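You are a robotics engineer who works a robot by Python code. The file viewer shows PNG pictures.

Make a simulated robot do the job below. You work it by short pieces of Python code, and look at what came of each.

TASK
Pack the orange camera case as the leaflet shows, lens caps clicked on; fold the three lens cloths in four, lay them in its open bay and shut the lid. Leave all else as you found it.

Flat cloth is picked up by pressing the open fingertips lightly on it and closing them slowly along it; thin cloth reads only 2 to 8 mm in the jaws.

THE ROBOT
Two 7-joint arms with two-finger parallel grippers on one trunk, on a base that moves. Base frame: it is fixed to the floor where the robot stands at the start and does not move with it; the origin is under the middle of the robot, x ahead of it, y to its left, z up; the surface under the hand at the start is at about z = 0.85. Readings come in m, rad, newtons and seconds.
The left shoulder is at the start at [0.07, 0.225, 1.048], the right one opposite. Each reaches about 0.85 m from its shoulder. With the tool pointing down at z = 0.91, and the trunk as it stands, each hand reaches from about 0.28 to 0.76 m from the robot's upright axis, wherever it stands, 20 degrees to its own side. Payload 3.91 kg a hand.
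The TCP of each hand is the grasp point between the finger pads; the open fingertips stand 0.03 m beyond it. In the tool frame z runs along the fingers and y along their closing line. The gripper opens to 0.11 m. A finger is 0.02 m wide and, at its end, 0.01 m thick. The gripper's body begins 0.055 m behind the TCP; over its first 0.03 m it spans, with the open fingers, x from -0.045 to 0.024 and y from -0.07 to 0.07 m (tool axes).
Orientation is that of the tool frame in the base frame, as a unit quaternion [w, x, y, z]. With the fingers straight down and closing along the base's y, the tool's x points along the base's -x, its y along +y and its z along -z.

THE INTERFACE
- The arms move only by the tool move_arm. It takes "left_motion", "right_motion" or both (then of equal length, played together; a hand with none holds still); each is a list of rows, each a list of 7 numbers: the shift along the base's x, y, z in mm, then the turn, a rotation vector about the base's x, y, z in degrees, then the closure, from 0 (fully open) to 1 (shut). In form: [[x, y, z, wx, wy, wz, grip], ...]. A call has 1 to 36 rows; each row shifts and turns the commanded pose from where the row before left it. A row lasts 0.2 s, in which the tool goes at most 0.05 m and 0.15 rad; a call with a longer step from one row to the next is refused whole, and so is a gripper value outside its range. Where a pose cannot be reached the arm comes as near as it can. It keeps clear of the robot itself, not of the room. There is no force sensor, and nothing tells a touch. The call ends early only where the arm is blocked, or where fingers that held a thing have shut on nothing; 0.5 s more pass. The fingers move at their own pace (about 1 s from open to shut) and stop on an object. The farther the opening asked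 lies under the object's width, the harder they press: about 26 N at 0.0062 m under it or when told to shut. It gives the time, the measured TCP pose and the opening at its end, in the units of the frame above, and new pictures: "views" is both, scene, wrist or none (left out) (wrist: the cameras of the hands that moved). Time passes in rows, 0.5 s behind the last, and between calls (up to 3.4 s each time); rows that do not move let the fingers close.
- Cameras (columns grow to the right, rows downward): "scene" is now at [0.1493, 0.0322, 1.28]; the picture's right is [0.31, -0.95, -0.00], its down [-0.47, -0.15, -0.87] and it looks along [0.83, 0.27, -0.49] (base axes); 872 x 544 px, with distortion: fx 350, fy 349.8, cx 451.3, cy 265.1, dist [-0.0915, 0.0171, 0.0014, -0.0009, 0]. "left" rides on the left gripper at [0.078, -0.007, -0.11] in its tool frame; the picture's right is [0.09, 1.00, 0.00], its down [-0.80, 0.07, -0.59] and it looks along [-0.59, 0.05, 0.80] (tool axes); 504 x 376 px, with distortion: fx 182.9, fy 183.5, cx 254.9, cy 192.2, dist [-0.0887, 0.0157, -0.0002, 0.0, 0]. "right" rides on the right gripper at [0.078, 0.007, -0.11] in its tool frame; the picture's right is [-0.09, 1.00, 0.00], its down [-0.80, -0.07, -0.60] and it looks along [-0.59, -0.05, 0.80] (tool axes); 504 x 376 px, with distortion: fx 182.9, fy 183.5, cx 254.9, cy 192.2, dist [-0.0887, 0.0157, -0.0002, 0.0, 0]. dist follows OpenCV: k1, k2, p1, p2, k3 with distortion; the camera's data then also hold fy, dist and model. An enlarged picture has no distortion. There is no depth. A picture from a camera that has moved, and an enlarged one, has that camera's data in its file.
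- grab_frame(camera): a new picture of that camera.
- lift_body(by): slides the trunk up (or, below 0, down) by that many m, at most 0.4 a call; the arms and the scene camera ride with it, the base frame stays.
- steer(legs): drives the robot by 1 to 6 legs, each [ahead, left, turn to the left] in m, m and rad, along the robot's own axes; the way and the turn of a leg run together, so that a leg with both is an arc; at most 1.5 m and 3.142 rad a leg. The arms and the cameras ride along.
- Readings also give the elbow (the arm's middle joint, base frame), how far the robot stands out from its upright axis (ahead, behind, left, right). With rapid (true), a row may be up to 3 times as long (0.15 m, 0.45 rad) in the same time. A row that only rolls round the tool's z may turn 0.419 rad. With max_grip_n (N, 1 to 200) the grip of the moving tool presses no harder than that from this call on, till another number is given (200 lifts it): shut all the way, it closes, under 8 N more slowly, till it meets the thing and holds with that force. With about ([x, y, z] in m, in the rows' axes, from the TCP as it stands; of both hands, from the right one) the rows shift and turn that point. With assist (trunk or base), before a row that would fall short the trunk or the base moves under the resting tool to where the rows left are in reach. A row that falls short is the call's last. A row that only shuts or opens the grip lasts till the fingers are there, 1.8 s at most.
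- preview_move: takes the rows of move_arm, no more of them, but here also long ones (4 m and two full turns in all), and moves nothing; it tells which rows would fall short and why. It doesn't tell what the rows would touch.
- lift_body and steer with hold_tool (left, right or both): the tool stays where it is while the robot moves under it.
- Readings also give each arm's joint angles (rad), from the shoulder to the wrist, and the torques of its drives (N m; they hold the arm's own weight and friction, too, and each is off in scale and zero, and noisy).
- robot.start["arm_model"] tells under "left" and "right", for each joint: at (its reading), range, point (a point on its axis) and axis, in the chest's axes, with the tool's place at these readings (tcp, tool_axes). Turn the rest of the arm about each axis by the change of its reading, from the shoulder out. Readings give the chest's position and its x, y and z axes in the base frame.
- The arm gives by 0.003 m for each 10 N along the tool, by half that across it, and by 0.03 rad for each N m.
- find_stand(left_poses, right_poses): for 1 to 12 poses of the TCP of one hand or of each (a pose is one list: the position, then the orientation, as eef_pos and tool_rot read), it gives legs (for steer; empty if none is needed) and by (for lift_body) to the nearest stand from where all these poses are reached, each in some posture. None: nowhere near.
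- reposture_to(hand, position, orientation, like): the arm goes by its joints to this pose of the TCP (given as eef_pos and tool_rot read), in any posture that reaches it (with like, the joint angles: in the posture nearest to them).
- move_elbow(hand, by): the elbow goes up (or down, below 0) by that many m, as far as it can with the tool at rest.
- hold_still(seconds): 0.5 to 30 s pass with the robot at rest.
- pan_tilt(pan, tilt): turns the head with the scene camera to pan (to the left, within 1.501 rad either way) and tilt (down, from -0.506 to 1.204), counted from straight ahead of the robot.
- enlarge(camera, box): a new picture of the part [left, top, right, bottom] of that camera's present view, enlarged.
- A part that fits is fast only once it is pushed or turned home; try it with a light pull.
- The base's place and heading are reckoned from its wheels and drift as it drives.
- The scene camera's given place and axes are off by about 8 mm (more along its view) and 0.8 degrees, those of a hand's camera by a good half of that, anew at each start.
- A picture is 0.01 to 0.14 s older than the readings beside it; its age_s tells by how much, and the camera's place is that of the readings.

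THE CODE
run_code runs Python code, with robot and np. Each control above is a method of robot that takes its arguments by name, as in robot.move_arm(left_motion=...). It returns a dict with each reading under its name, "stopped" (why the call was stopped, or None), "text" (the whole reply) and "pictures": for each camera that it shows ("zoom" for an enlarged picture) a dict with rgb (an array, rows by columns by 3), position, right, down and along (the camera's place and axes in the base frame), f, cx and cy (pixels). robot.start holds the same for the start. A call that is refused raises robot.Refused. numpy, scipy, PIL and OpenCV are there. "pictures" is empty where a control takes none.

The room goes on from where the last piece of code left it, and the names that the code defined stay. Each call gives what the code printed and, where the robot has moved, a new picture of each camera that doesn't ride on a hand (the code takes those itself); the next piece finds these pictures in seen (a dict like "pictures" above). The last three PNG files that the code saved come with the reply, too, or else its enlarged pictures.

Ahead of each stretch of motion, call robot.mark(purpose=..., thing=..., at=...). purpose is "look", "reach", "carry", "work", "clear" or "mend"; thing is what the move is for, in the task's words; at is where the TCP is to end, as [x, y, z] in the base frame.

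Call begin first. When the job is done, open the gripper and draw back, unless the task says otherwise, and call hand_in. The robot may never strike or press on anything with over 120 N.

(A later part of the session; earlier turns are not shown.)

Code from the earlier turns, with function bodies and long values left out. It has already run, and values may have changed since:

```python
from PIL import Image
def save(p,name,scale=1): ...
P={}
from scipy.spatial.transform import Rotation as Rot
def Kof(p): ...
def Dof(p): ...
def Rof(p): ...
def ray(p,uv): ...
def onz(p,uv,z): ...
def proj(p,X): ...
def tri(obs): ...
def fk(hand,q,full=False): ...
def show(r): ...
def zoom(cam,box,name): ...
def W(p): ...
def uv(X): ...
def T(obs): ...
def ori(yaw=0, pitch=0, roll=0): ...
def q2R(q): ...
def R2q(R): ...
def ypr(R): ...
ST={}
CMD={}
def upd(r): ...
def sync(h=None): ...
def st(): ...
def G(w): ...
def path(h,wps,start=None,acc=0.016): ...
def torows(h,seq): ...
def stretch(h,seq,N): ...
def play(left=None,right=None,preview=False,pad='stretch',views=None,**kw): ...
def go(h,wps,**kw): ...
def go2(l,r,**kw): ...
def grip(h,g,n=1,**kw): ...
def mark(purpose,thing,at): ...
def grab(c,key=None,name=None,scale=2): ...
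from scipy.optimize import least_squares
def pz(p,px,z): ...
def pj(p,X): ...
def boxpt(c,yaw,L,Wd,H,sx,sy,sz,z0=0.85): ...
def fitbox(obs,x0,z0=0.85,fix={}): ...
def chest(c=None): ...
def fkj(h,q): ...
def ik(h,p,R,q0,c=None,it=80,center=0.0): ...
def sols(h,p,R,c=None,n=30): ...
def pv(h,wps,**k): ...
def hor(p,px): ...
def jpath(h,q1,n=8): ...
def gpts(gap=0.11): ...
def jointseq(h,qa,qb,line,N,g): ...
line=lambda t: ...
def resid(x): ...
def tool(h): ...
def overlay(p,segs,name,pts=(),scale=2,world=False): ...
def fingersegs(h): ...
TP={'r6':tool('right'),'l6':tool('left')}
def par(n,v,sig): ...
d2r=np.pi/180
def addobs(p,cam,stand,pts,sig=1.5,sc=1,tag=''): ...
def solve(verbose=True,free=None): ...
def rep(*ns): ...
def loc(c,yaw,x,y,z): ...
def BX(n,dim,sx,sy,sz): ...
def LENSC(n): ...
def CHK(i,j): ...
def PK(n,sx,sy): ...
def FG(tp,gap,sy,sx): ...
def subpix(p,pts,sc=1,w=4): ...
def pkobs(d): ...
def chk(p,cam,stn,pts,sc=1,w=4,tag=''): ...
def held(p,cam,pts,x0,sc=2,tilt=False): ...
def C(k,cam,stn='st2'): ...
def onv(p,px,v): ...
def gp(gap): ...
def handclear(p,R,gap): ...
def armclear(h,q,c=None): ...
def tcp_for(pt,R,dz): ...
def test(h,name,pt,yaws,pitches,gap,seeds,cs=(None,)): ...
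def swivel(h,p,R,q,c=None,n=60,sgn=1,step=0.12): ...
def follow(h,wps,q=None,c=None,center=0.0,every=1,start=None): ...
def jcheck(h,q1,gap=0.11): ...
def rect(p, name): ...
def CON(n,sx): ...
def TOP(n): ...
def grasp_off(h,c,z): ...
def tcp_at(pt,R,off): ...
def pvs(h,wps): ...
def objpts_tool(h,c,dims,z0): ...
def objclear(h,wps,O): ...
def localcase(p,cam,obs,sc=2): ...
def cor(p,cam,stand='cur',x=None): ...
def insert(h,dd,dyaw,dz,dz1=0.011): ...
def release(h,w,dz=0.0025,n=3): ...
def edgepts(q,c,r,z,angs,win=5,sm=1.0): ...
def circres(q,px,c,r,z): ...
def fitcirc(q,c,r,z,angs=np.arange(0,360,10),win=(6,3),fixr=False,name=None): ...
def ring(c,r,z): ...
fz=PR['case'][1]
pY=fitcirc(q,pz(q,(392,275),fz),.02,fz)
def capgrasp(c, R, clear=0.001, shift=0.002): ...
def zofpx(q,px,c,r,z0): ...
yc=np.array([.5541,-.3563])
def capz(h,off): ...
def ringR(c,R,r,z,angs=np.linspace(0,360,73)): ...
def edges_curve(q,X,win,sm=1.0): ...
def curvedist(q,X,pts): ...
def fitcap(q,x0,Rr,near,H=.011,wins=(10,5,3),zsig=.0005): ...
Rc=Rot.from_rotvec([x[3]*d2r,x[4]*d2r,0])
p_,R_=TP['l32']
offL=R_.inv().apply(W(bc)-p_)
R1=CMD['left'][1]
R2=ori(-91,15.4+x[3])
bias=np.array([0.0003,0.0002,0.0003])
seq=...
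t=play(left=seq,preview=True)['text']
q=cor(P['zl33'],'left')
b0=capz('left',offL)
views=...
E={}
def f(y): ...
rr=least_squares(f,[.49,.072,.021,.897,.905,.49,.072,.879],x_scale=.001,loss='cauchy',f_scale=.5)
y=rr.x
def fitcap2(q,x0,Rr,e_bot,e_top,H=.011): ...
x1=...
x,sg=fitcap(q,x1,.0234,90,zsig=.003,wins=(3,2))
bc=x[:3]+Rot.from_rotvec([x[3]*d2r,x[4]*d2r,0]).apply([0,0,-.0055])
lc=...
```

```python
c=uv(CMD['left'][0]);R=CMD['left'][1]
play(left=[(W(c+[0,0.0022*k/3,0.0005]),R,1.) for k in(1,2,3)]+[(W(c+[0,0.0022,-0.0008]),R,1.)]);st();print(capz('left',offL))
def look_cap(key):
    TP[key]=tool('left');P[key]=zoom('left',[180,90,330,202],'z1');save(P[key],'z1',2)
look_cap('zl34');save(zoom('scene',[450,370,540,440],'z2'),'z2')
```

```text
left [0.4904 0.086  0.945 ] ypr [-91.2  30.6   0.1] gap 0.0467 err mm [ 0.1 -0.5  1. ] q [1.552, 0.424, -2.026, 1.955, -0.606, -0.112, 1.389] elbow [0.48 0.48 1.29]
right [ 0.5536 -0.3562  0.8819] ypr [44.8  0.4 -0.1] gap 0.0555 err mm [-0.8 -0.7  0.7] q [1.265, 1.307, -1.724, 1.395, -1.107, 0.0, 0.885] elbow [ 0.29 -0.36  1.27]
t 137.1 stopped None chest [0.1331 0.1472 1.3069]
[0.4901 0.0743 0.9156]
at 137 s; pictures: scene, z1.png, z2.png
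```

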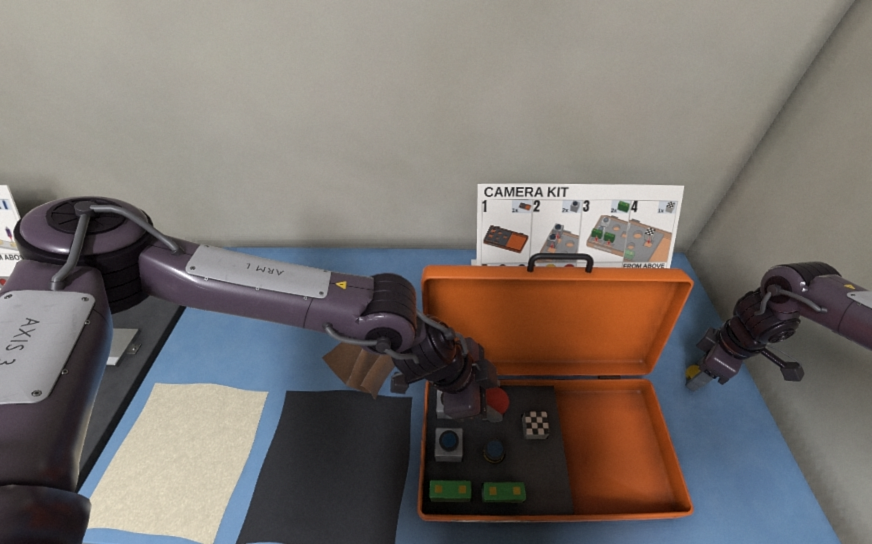

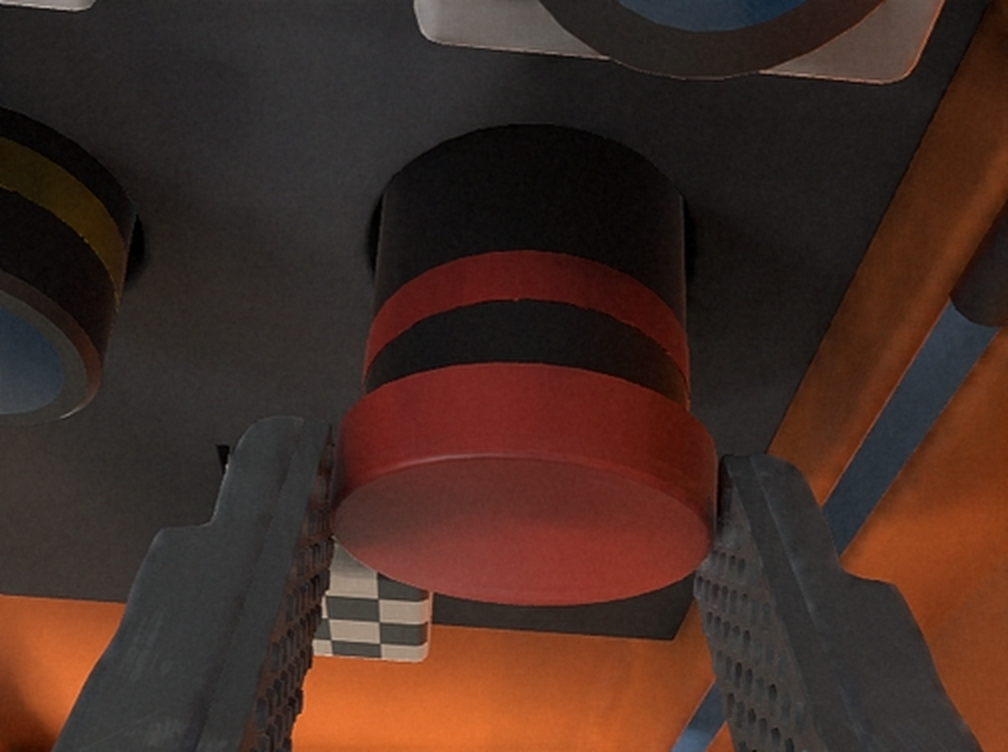

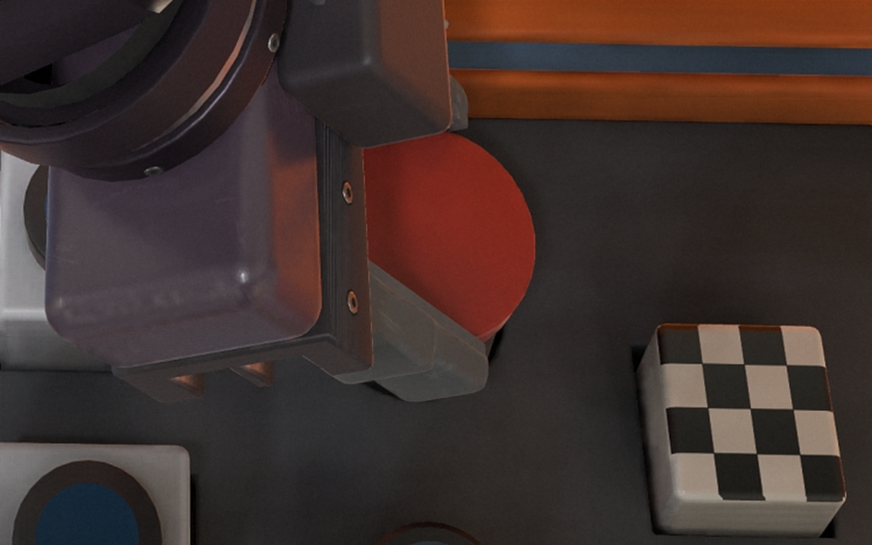

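```python
b=uv(CMD['left'][0]+CMD['left'][1].apply(offL));print(b)
seq=[]
for k in range(1,7):
    R=ori(-91,30.2+6*min(1,k/4));seq.append((W(tcp_at(b+[0,-0.0004*k/6,-0.0075*k/6],R,offL)),R,1.))
print(handclear(uv(seq[-1][0]),R,.047),(uv(seq[-1][0]+R.apply(gp(.047))))[:,2].min());mark('work','red lens cap',uv(seq[-1][0]))
play(left=seq);st();print(capz('left',offL),ST['left_joint torques']);look_cap('zl35');save(zoom('scene',[450,370,540,440],'z2'),'z2')
```

```text
[0.49   0.0749 0.9145]
[0.0156 0.1657 0.018  0.5627] 0.9049968877413831
left [0.4903 0.0889 0.9409] ypr [-91.3  36.9  -0. ] gap 0.0467 err mm [-0.1 -0.1  5.8] q [1.518, 0.501, -2.059, 1.967, -0.469, -0.086, 1.29] elbow [0.47 0.5  1.28]
right [ 0.5534 -0.3559  0.8821] ypr [44.8  0.4 -0.1] gap 0.0555 err mm [-1.  -0.4  0.9] q [1.269, 1.309, -1.723, 1.395, -1.112, 0.0, 0.883] elbow [ 0.29 -0.36  1.27]
t 138.3 stopped None chest [0.1323 0.148  1.3045]
[0.4898 0.074  0.913 ] [8.6, -0.57, 3.38, 0.59, -0.87, -0.47, -0.19]
at 138 s; pictures: scene, z1.png, z2.png
```

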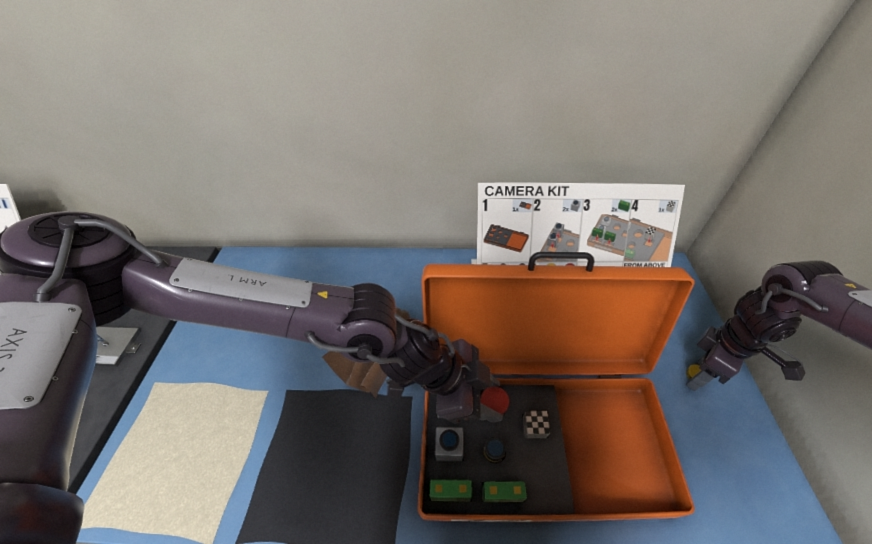

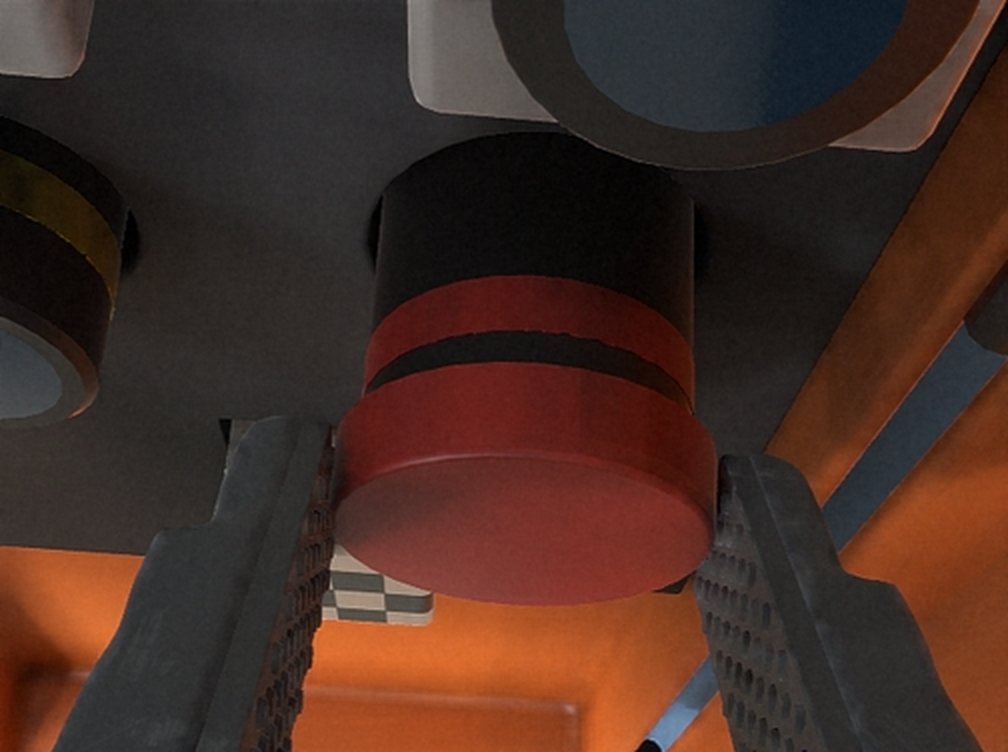

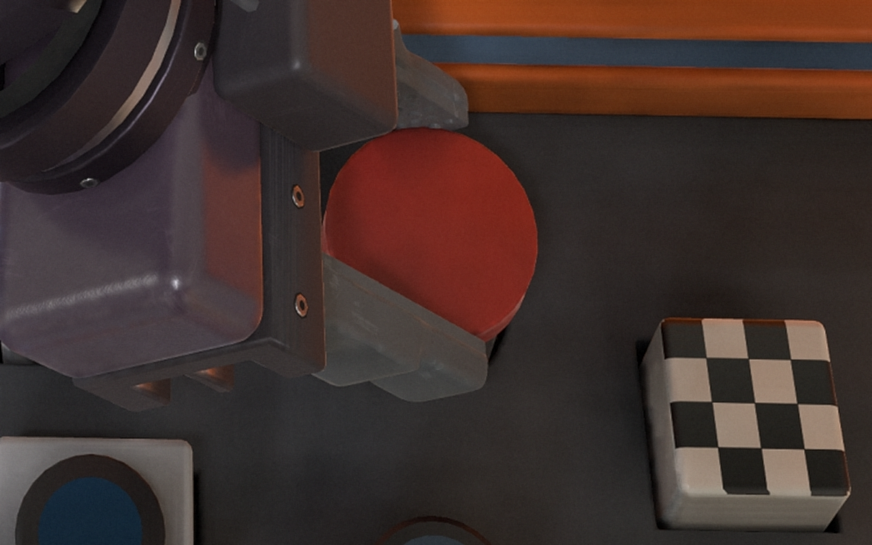

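```python
def capfit_here(key,tilt0=0):
    q=cor(P[key],'left');p_,R_=TP[key];b0=uv(p_+R_.apply(offL))
    x,sg=fitcap(q,[b0[0],b0[1]-.001,b0[2]+.005,tilt0,0],.0234,90,zsig=.003,wins=(5,3,2));return x
x=capfit_here('zl35',1)
c=uv(CMD['left'][0]);R=CMD['left'][1]
play(left=[(W(c+[0,0,-0.005*k/3]),R,1.) for k in(1,2,3)]);st();print(capz('left',offL),ST['left_joint torques']);look_cap('zl36');x=capfit_here('zl36',0)
```

```text
cap [ 0.49    0.0747  0.9183  0.9681 -0.2392] res 0.21
left [0.4903 0.0889 0.9406] ypr [-91.2  37.3  -0.1] gap 0.0467 err mm [-0.  -0.2 10.5] q [1.513, 0.501, -2.059, 1.962, -0.464, -0.08, 1.285] elbow [0.47 0.5  1.28]
right [ 0.553  -0.3555  0.8823] ypr [44.8  0.4 -0.1] gap 0.0555 err mm [-1.4 -0.   1.1] q [1.269, 1.307, -1.724, 1.391, -1.112, 0.002, 0.883] elbow [ 0.29 -0.36  1.27]
t 139.0 stopped None chest [0.1311 0.1488 1.3046]
[0.4899 0.0738 0.9128] [5.68, -1.26, 0.72, -0.79, -1.71, -0.99, -0.21]
cap [ 0.49    0.0746  0.9181  0.4962 -0.0842] res 0.21
at 139 s; pictures: scene, z1.png
```

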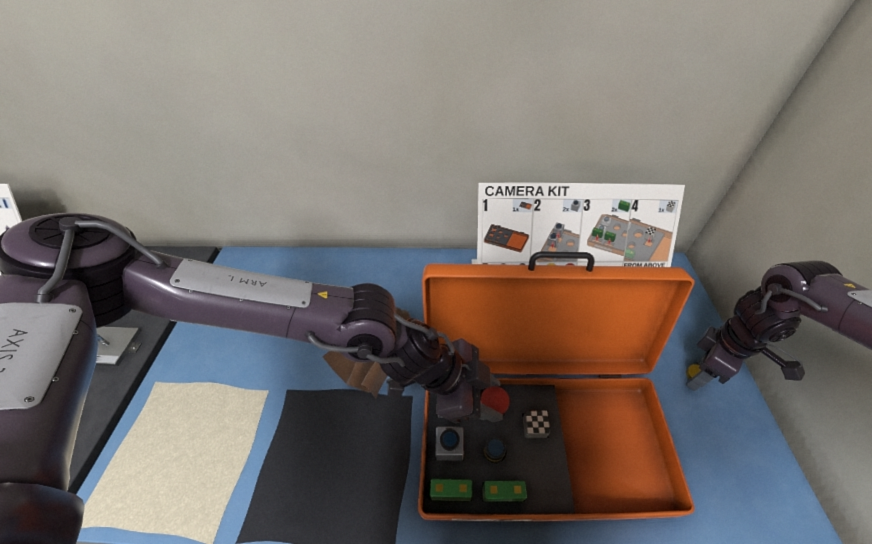

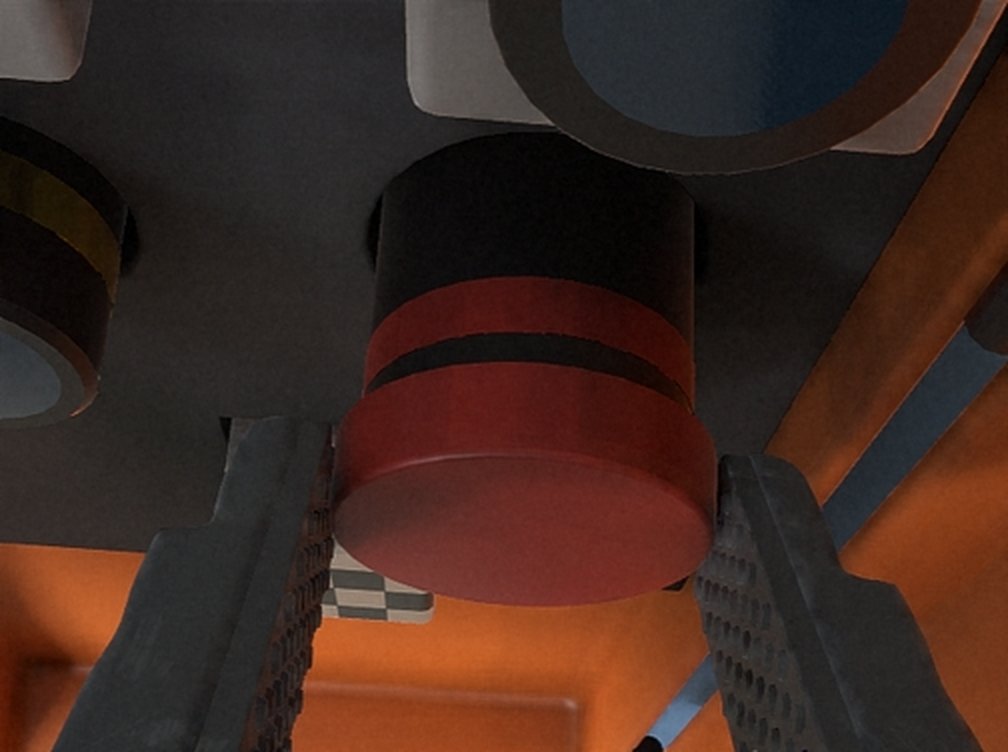

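```python
c=uv(CMD['left'][0]);R=CMD['left'][1];seatL=c+[0,0,0.0108]
play(left=[(W(c+[0,0,z_]),R,1.) for z_ in(.006,.011,.0135,.015)]);st();print(capz('left',offL));look_cap('zl37')
```

```text
left [0.491  0.089  0.9447] ypr [-91.3  36.1   0.1] gap 0.0467 err mm [ 0.6 -0.1 -0.4] q [1.529, 0.501, -2.047, 1.977, -0.496, -0.093, 1.306] elbow [0.47 0.5  1.28]
right [ 0.5538 -0.3563  0.882 ] ypr [44.8  0.3 -0. ] gap 0.0555 err mm [-0.6 -0.8  0.8] q [1.271, 1.312, -1.723, 1.4, -1.114, -0.002, 0.885] elbow [ 0.29 -0.36  1.27]
t 140.3 stopped None chest [0.1337 0.1472 1.3043]
[0.4906 0.0745 0.9166]
at 140 s; pictures: scene, z1.png
```

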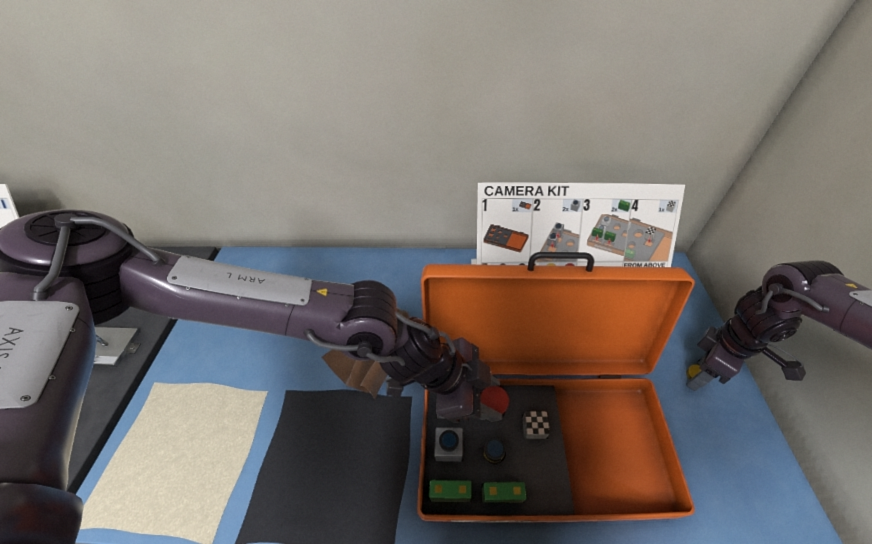

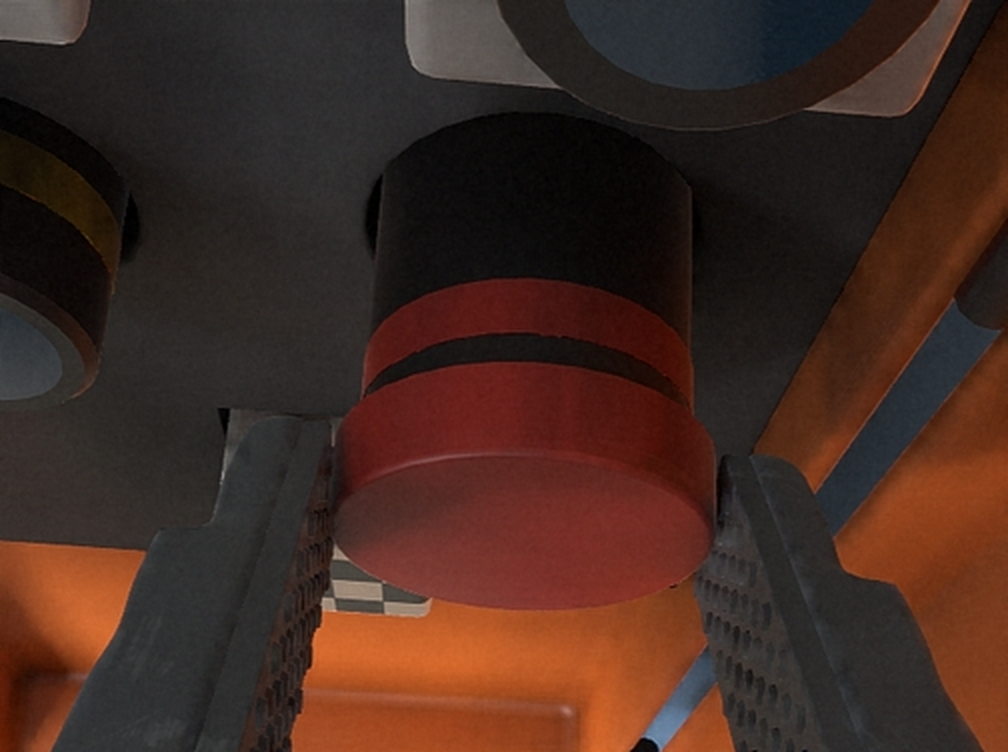

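```python
for k,pxs in (('zl36',((535,276),(535,331))),('zl37',((535,278),(535,334)))):
    qq=cor(P[k],'left');dz=0 if k=='zl36' else .0038
    for px,zz in zip(pxs,y[3:5]):
        X=pz(qq,np.array(px)/2,zz+dz);fitcirc(qq,[X[0],X[1]-.0212],.0212,zz+dz,np.arange(20,161,5),win=(3,2),fixr=True)
c=uv(CMD['left'][0]);R=CMD['left'][1]
play(left=[(W(c+[-.0002,-.0005,-.0025]),R,1.),(W(c+[-.0003,-.001,-.0048]),R,1.)]+[(W(c+[-.0003,-.001,-.0048]),R,G(.056))]*4,right=[(CMD['right'][0],CMD['right'][1],1.)]*6);st()
TP['r38']=tool('right');P['zr38']=zoom('right',[180,100,330,212],'z1');save(P['zr38'],'z1',2)
P['z38']=zoom('scene',[450,400,550,490],'z2')
```

```text
circle [0.4902 0.0717 0.0212] n 28 med res mm 0.04
circle [0.4902 0.0719 0.0212] n 29 med res mm 0.09
circle [0.4907 0.0719 0.0212] n 29 med res mm 0.04
circle [0.4908 0.0719 0.0212] n 29 med res mm 0.09
left [0.4904 0.0878 0.9398] ypr [-91.3  36.1  -0. ] gap 0.0559 err mm [ 0.3 -0.2 -0.5] q [1.517, 0.494, -2.051, 1.967, -0.489, -0.096, 1.299] elbow [0.47 0.5  1.28]
right [ 0.5541 -0.3559  0.8818] ypr [44.8 -0.1 -0.1] gap 0.0391 err mm [-0.3 -0.4  0.6] q [1.271, 1.307, -1.723, 1.396, -1.119, -0.005, 0.887] elbow [ 0.29 -0.36  1.27]
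t 141.9 stopped None chest [0.1334 0.1473 1.3043]
at 142 s; pictures: scene, z1.png, z2.png
```

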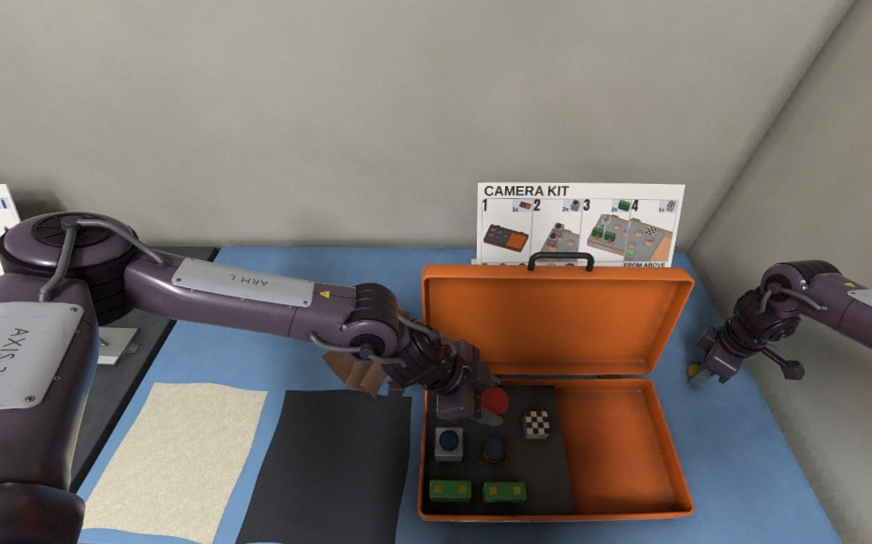

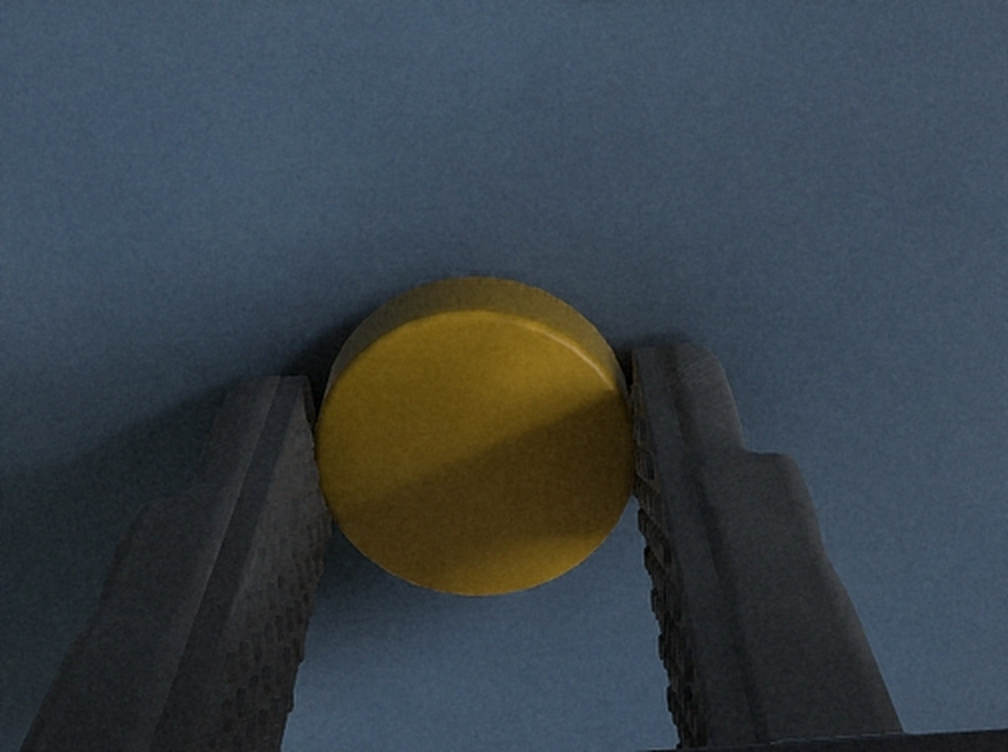

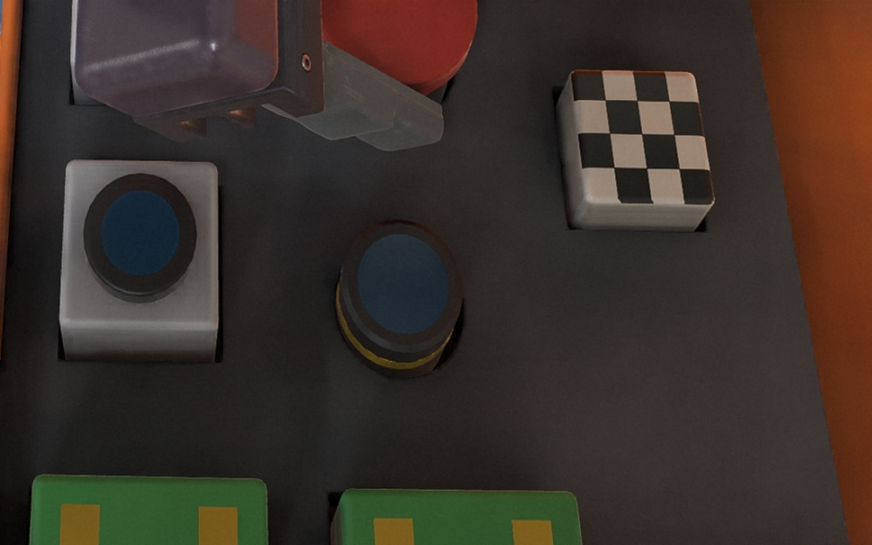

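```python
q=cor(P['zr38'],'right');x,sg=fitcap(q,[yc[0],yc[1],.8503+.0055,0,0],.01955,225,zsig=.0002,wins=(6,4,2));x2,_=fitcap(q,x,.01955,225,zsig=.003,wins=(3,2))
offR=TP['r38'][1].inv().apply(W(x[:3]-[0,0,.0055])-TP['r38'][0]);print(offR)
q=cor(P['z38'],'scene');d1=localcase(P['z38'],'scene',pkobs(dict(cube=[None,None,(706,232),(567,229)],camF=[None,None,(222,363),(58,361)],batR=[(329,491),None,None,None])),sc=1)
gY=fitcirc(q,pz(q,(403,284),.904),.0133,.904,win=(6,3));print('lens by scene',gY[:2]-d1[:2],pY)
Rp=ori(90);hov=tcp_at([.4193,.0765,0.955],Rp,offR)
wr=[dict(d=[-0.005,0,0.075],b=0.035,v=.035),dict(p=[0.48,-0.31,0.985],R=ori(55),b=0.06),dict(p=[0.44,-0.08,0.99],R=Rp,b=0.08),dict(p=hov,v=0.035)]
wl=[dict(d=[-0.004,0.025,0.06],b=0.03,v=.035),dict(p=[0.46,0.26,1.0],R=ori(-90,15),b=0.06),dict(p=[0.47,0.50,1.02],R=ori(-90,0),g=G(.06))]
hc=np.min([handclear(uv(p),R,.056) for p,R,g in path('left',wl)],0);hr=np.min([handclear(uv(p),R,.04) for p,R,g in path('right',wr)],0);print(hc,hr)
t=go2(wl,wr,preview=True)['text']
if 'every' in t and hc[0]>.012 and hr[[0,1,3]].min()>.018:
    mark('carry','yellow lens cap',hov-[0,0,.056])
    go2(wl,wr);st()
    TP['r39']=tool('right');P['zr39']=zoom('right',[185,90,315,187],'z1');save(P['zr39'],'z1',2)
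    P['z39']=zoom('scene',[450,370,550,490],'z2')
```

```text
cap [ 0.5539 -0.3561  0.8558 -0.8814 -0.3389] res 0.20
cap [ 0.5538 -0.3562  0.8561 -1.4509 -0.1954] res 0.24
[0.0003 0.0001 0.0315]
case shift mm [ 0.9  0.1 -0.5] rms 0.81
circle [0.4191 0.0776 0.0127] n 36 med res mm 0.03
lens by scene [0.4182 0.0775] [0.4181 0.0758 0.0186]
[0.0184 0.1697 0.028  0.5675] [0.0364 0.1051 0.0569 0.0561]
rows 16 | every row is in reach
left [0.4697 0.5    1.0192] ypr [-90.2   0.3   0.2] gap 0.0589 err mm [-0.3 -0.  -0.8] q [2.07, 1.487, -2.15, 2.218, -1.475, -0.019, 0.712] elbow [0.24 0.67 1.31]
right [0.4189 0.0761 0.9872] ypr [90.1  0.3 -0.1] gap 0.0391 err mm [-0.5 -0.7  0.7] q [1.752, 0.459, -1.941, 2.316, -1.243, -0.075, 1.815] elbow [ 0.47 -0.19  1.34]
t 146.3 stopped None chest [0.1327 0.151  1.3012]
at 146 s; pictures: scene, z1.png, z2.png
```

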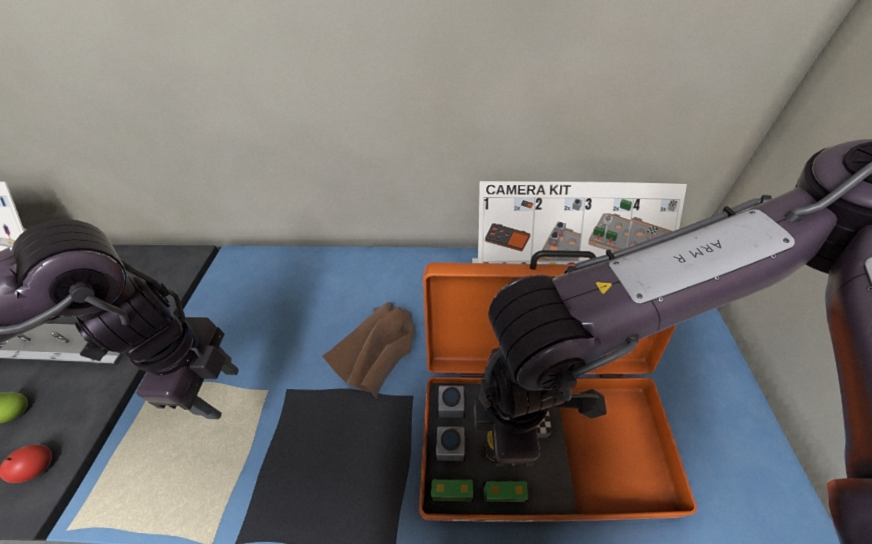

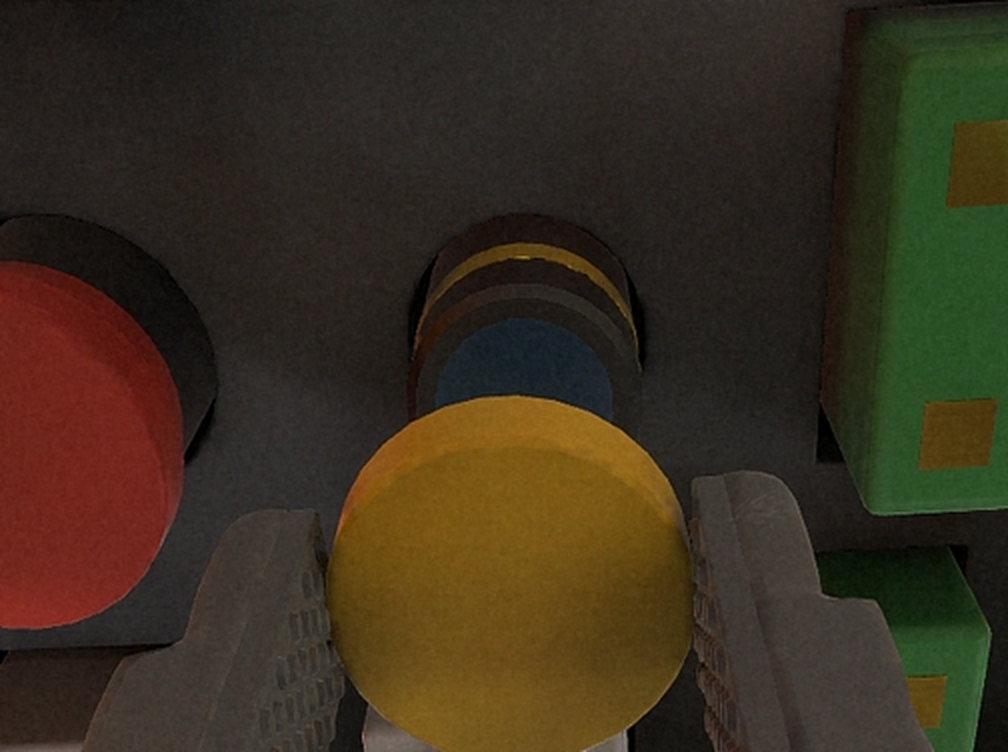

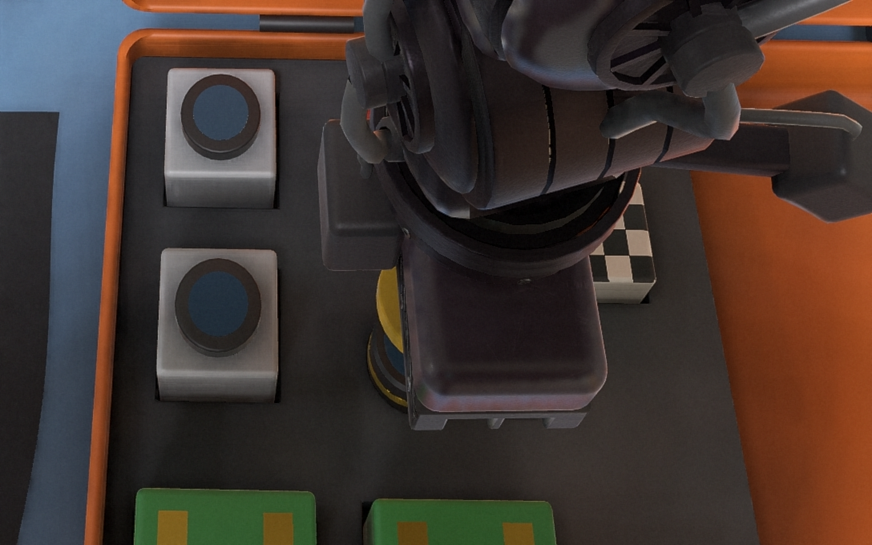

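```python
q=cor(P['zr39'],'right');b0=uv(TP['r39'][0]+TP['r39'][1].apply(offR))
for zz in(.903,.904,.905): gh=fitcirc(q,pz(q,(262,202),zz),.0127,zz,np.arange(-170,-10,5),win=(5,3))
gh=fitcirc(q,gh,.0127,.904,np.arange(-170,-10,5),win=(4,3),fixr=True)
for zz in(.8786,.880): ph=fitcirc(q,[.4195,.0764],.0186,zz,np.arange(-190,10,5),win=(5,3));print('lens by pocket offset',ph[:2]+gY[:2]-d1[:2]-pY[:2])
x,sg=fitcap(q,[b0[0],b0[1],b0[2]+.0055,0,0],.01955,270,zsig=.0002,wins=(5,3,2));print('kin',b0)
d2=localcase(P['z39'],'scene',pkobs(dict(cube=[None,None,(649,304),None],camF=[None,None,(281,403),(155,401)],camB=[None,None,(279,209),(162,207)],batR=[(362,501),None,None,None])),sc=1)
qs=cor(P['z39'],'scene');cs=fitcirc(qs,x[:2]+d2[:2],.0193,b0[2]+.0107,np.arange(55,125,4),win=(5,3),fixr=True);print('cap by scene (case frame)',cs[:2]-d2[:2],'lens',gY[:2]-d1[:2])
overlay(q,sg+[ring(gh,.0127,.904),ring(ph,ph[2],.88)],'z1')
```

```text
circle [0.4191 0.078  0.0127] n 32 med res mm 0.06
circle [0.419  0.0776 0.0127] n 32 med res mm 0.06
circle [0.419  0.0772 0.0126] n 32 med res mm 0.06
circle [0.419  0.0776 0.0127] n 32 med res mm 0.06
circle [0.4192 0.0752 0.0179] n 36 med res mm 0.25
lens by pocket offset [0.4193 0.0769]
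circle [0.4189 0.0752 0.0182] n 35 med res mm 0.18
lens by pocket offset [0.419  0.0769]
cap [ 0.4192  0.0758  0.9612  6.5477 -1.0022] res 0.73
kin [0.4188 0.076  0.9557]
case shift mm [ 0.8  0.2 -0.2] rms 0.57
circle [0.4198 0.0776 0.0193] n 10 med res mm 0.11
cap by scene (case frame) [0.4189 0.0774] lens [0.4182 0.0775]
at 146 s; pictures: z1.png
```

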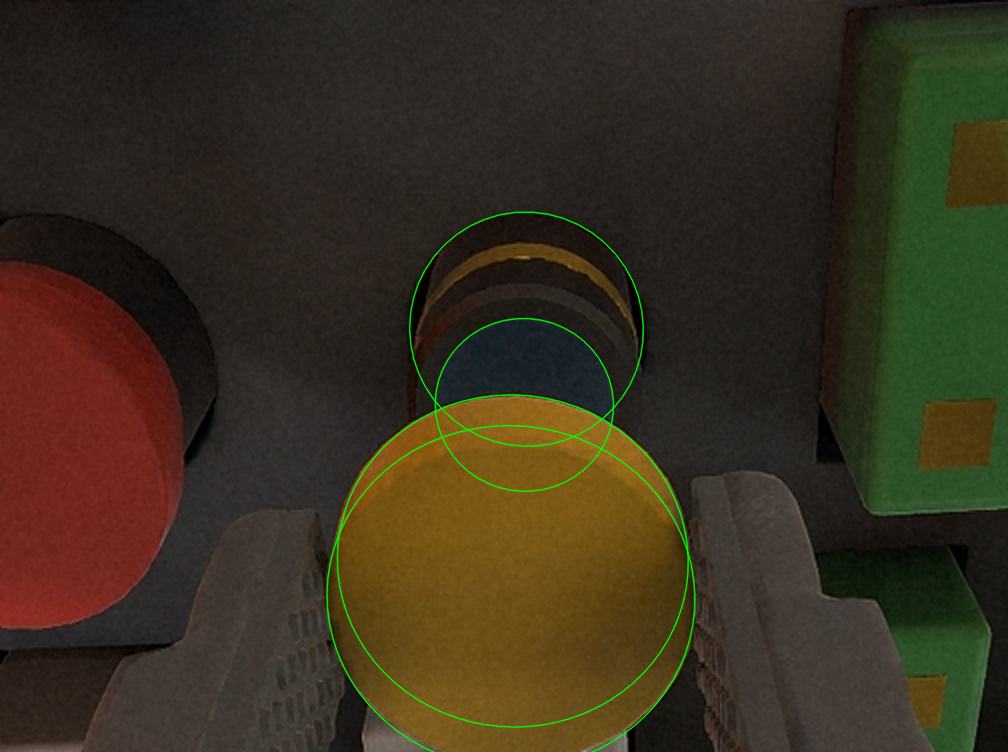

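```python
Rp=ori(90,-0.2);err=uv(tool('right')[0])-uv(CMD['right'][0])
tg=tcp_at([.4191,.0776,.907],Rp,offR)
go('right',[dict(p=tg-err*[1,1,1],R=Rp,v=.02)]);st();print(capz('right',offR))
TP['r40']=tool('right');P['zr40']=zoom('right',[185,100,325,205],'z1')
q=cor(P['zr40'],'right');b0=capz('right',offR);x,sg=fitcap(q,[b0[0],b0[1],b0[2]+.0055,0,0],.01955,270,zsig=.0002,wins=(4,3,2))
overlay(q,sg+[ring([.419,.0776],.0166,.9025),ring(ph,ph[2],.88)],'z1')
P['z40']=zoom('scene',[450,370,550,490],'z2')
```

```text
left [0.4698 0.5002 1.0192] ypr [-90.2   0.3   0.2] gap 0.0589 err mm [-0.2  0.2 -0.8] q [2.07, 1.489, -2.15, 2.218, -1.475, -0.019, 0.712] elbow [0.24 0.67 1.31]
right [0.4184 0.0779 0.938 ] ypr [90.1  0.3 -0.1] gap 0.0391 err mm [-1.2 -0.8  0.2] q [1.637, 0.424, -2.03, 2.229, -1.18, -0.213, 1.749] elbow [ 0.48 -0.18  1.31]
t 147.5 stopped None chest [0.1328 0.1513 1.3012]
[0.4184 0.0777 0.9065]
cap [ 0.4187  0.0776  0.912   0.5362 -0.3719] res 0.24
at 147 s; pictures: scene, z1.png, z2.png
```

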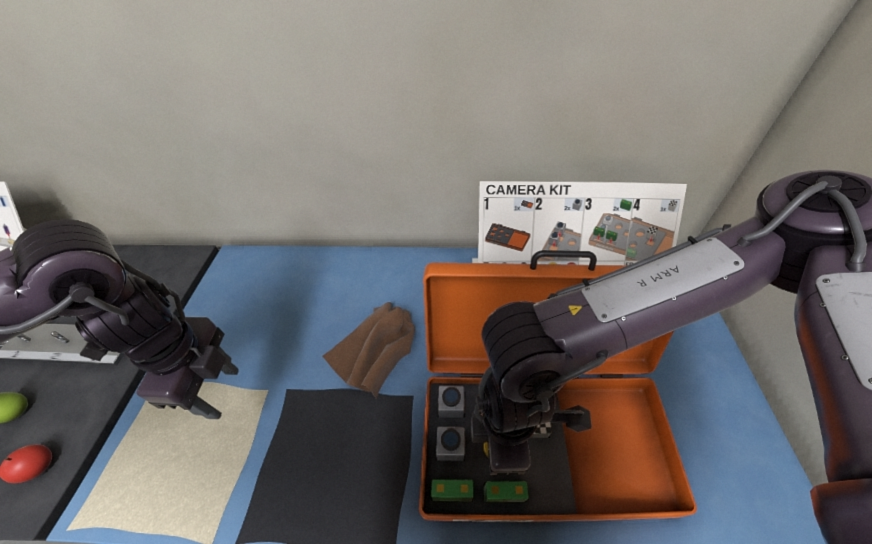

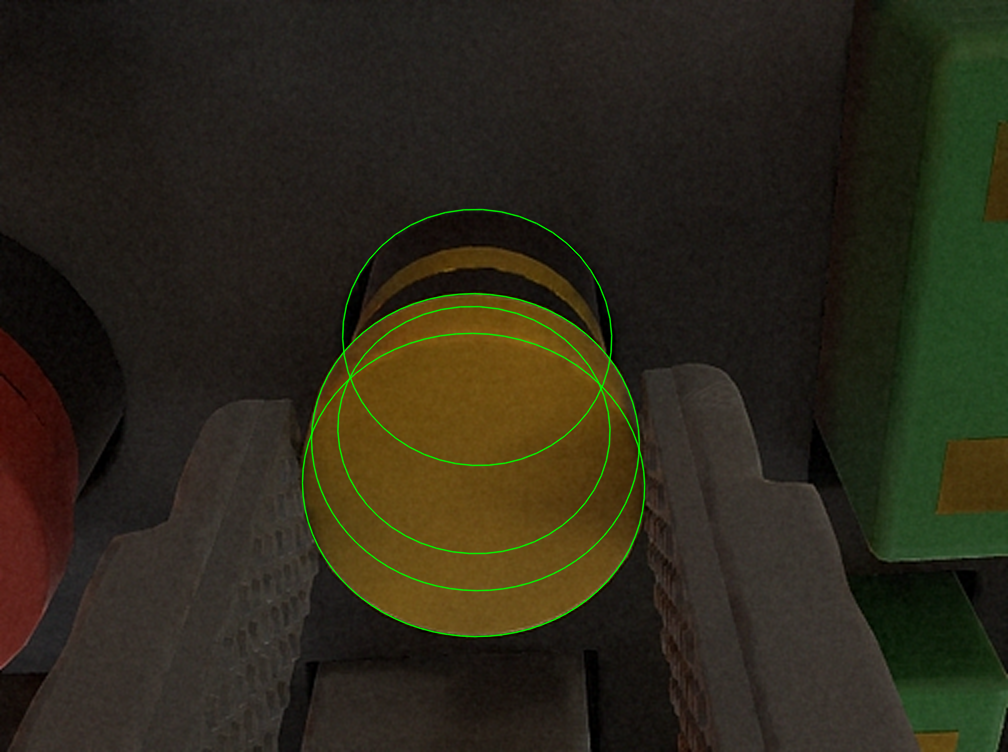

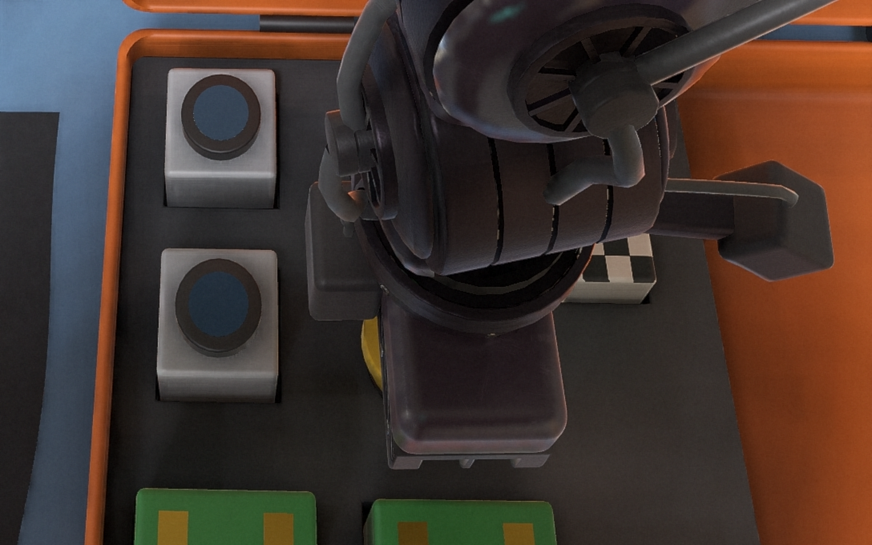

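```python
c=uv(CMD['right'][0]);R=CMD['right'][1];mark('work','yellow lens cap',c-[0,0,.008])
play(right=[(W(c+[.0003,0,-z_]),R,1.) for z_ in(.002,.004,.0055,.0068)]);st();print(capz('right',offR))
e=(uv(tool('right')[0])-uv(CMD['right'][0]))[2]
if e<0.0016:
    play(right=[(W(c+[.0003,0,-z_]),R,1.) for z_ in(.009,.012,.015,.0175)]);st();print(capz('right',offR))
TP['r41']=tool('right');P['zr41']=zoom('right',[185,100,325,205],'z1');save(P['zr41'],'z1',2)
```

```text
left [0.47   0.5002 1.0191] ypr [-90.2   0.3   0.2] gap 0.0589 err mm [ 0.   0.2 -0.9] q [2.135, 1.484, -2.227, 2.218, -1.461, -0.021, 0.712] elbow [0.24 0.67 1.32]
right [0.419  0.0779 0.9315] ypr [90.1 -0.3  0.1] gap 0.0391 err mm [-1.  -0.8  0.5] q [1.628, 0.405, -2.051, 2.206, -1.169, -0.222, 1.745] elbow [ 0.48 -0.18  1.31]
t 148.7 stopped None chest [0.1327 0.1512 1.303 ]
[0.4189 0.0774 0.9   ]
left [0.4692 0.5001 1.019 ] ypr [-90.2   0.3   0.2] gap 0.0589 err mm [-0.8  0.1 -1. ] q [2.131, 1.48, -2.227, 2.213, -1.457, -0.021, 0.71] elbow [0.24 0.67 1.32]
right [0.4188 0.0775 0.9289] ypr [90.2 -0.3 -0.1] gap 0.0391 err mm [-1.1 -1.2  8.6] q [1.62, 0.401, -2.054, 2.194, -1.168, -0.229, 1.737] elbow [ 0.48 -0.18  1.31]
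t 149.9 stopped None chest [0.1308 0.1508 1.3032]
[0.4188 0.077  0.8974]
at 150 s; pictures: scene, z1.png
```

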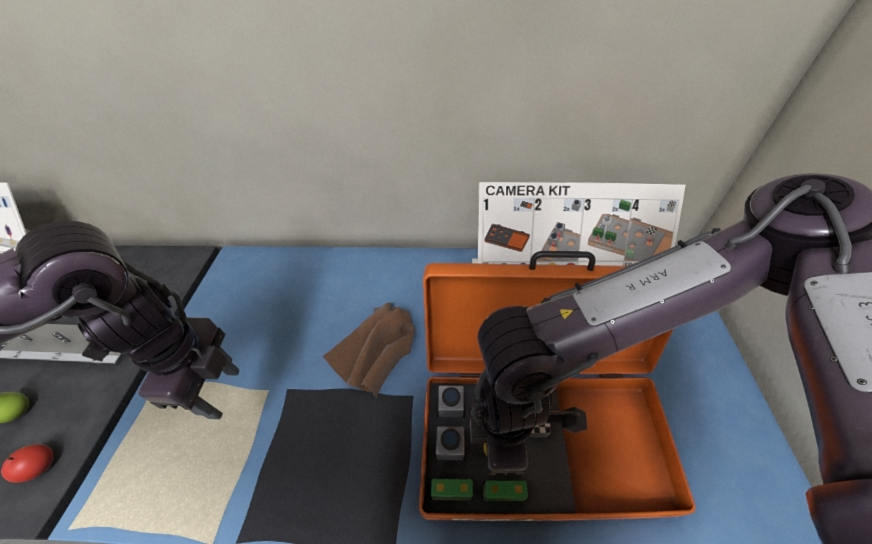

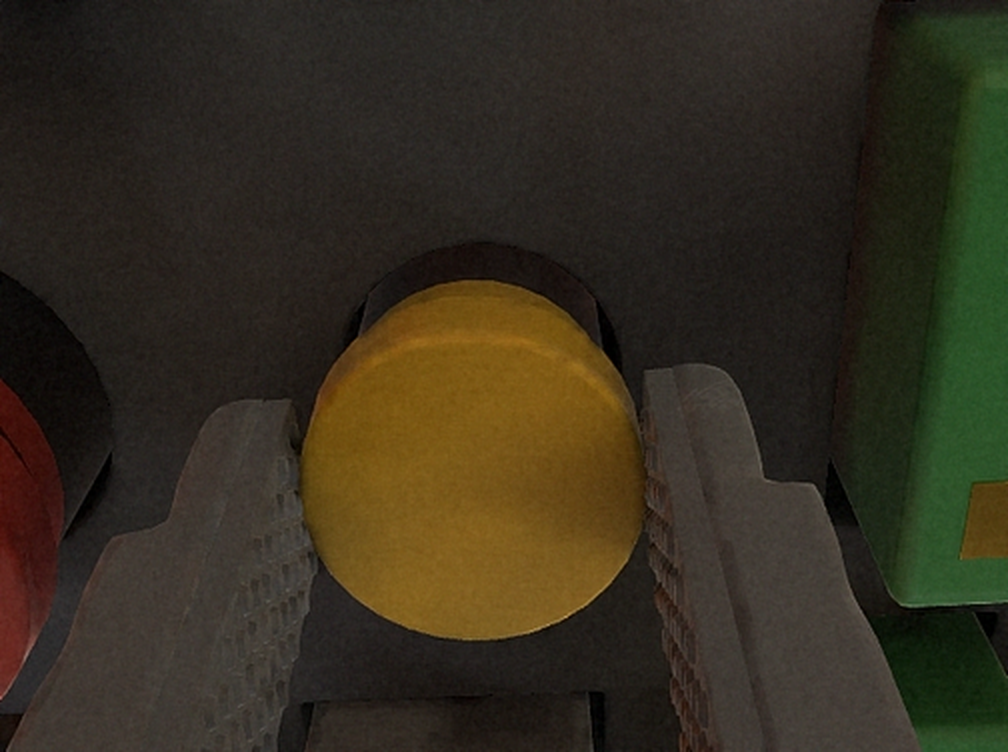

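```python
c=uv(CMD['right'][0]);R=CMD['right'][1]
play(right=[(W(c+[0,0,z_]),R,1.) for z_ in(.005,.009,.0115,.013)]);st();print(capz('right',offR))
P['zr42']=zoom('right',[185,100,325,205],'z1');save(P['zr42'],'z1',2)
a=np.hstack([P['zr41']['rgb'][105:215,140:340],P['zr42']['rgb'][105:215,140:340]]);Image.fromarray((255*(a/255)**.6).astype(np.uint8)).resize((1200,330),Image.LANCZOS).save('z2.png')
```

```text
left [0.4699 0.5001 1.0196] ypr [-90.2   0.3   0.2] gap 0.0589 err mm [-0.1  0.1 -0.4] q [2.135, 1.484, -2.225, 2.218, -1.463, -0.019, 0.712] elbow [0.24 0.67 1.32]
right [0.4191 0.0777 0.9337] ypr [90.1 -0.5  0.1] gap 0.0391 err mm [-0.8 -0.9  0.4] q [1.628, 0.403, -2.042, 2.208, -1.18, -0.216, 1.749] elbow [ 0.48 -0.18  1.31]
t 150.9 stopped None chest [0.1328 0.1508 1.3029]
[0.419  0.0772 0.9022]
at 151 s; pictures: scene, z1.png, z2.png
```

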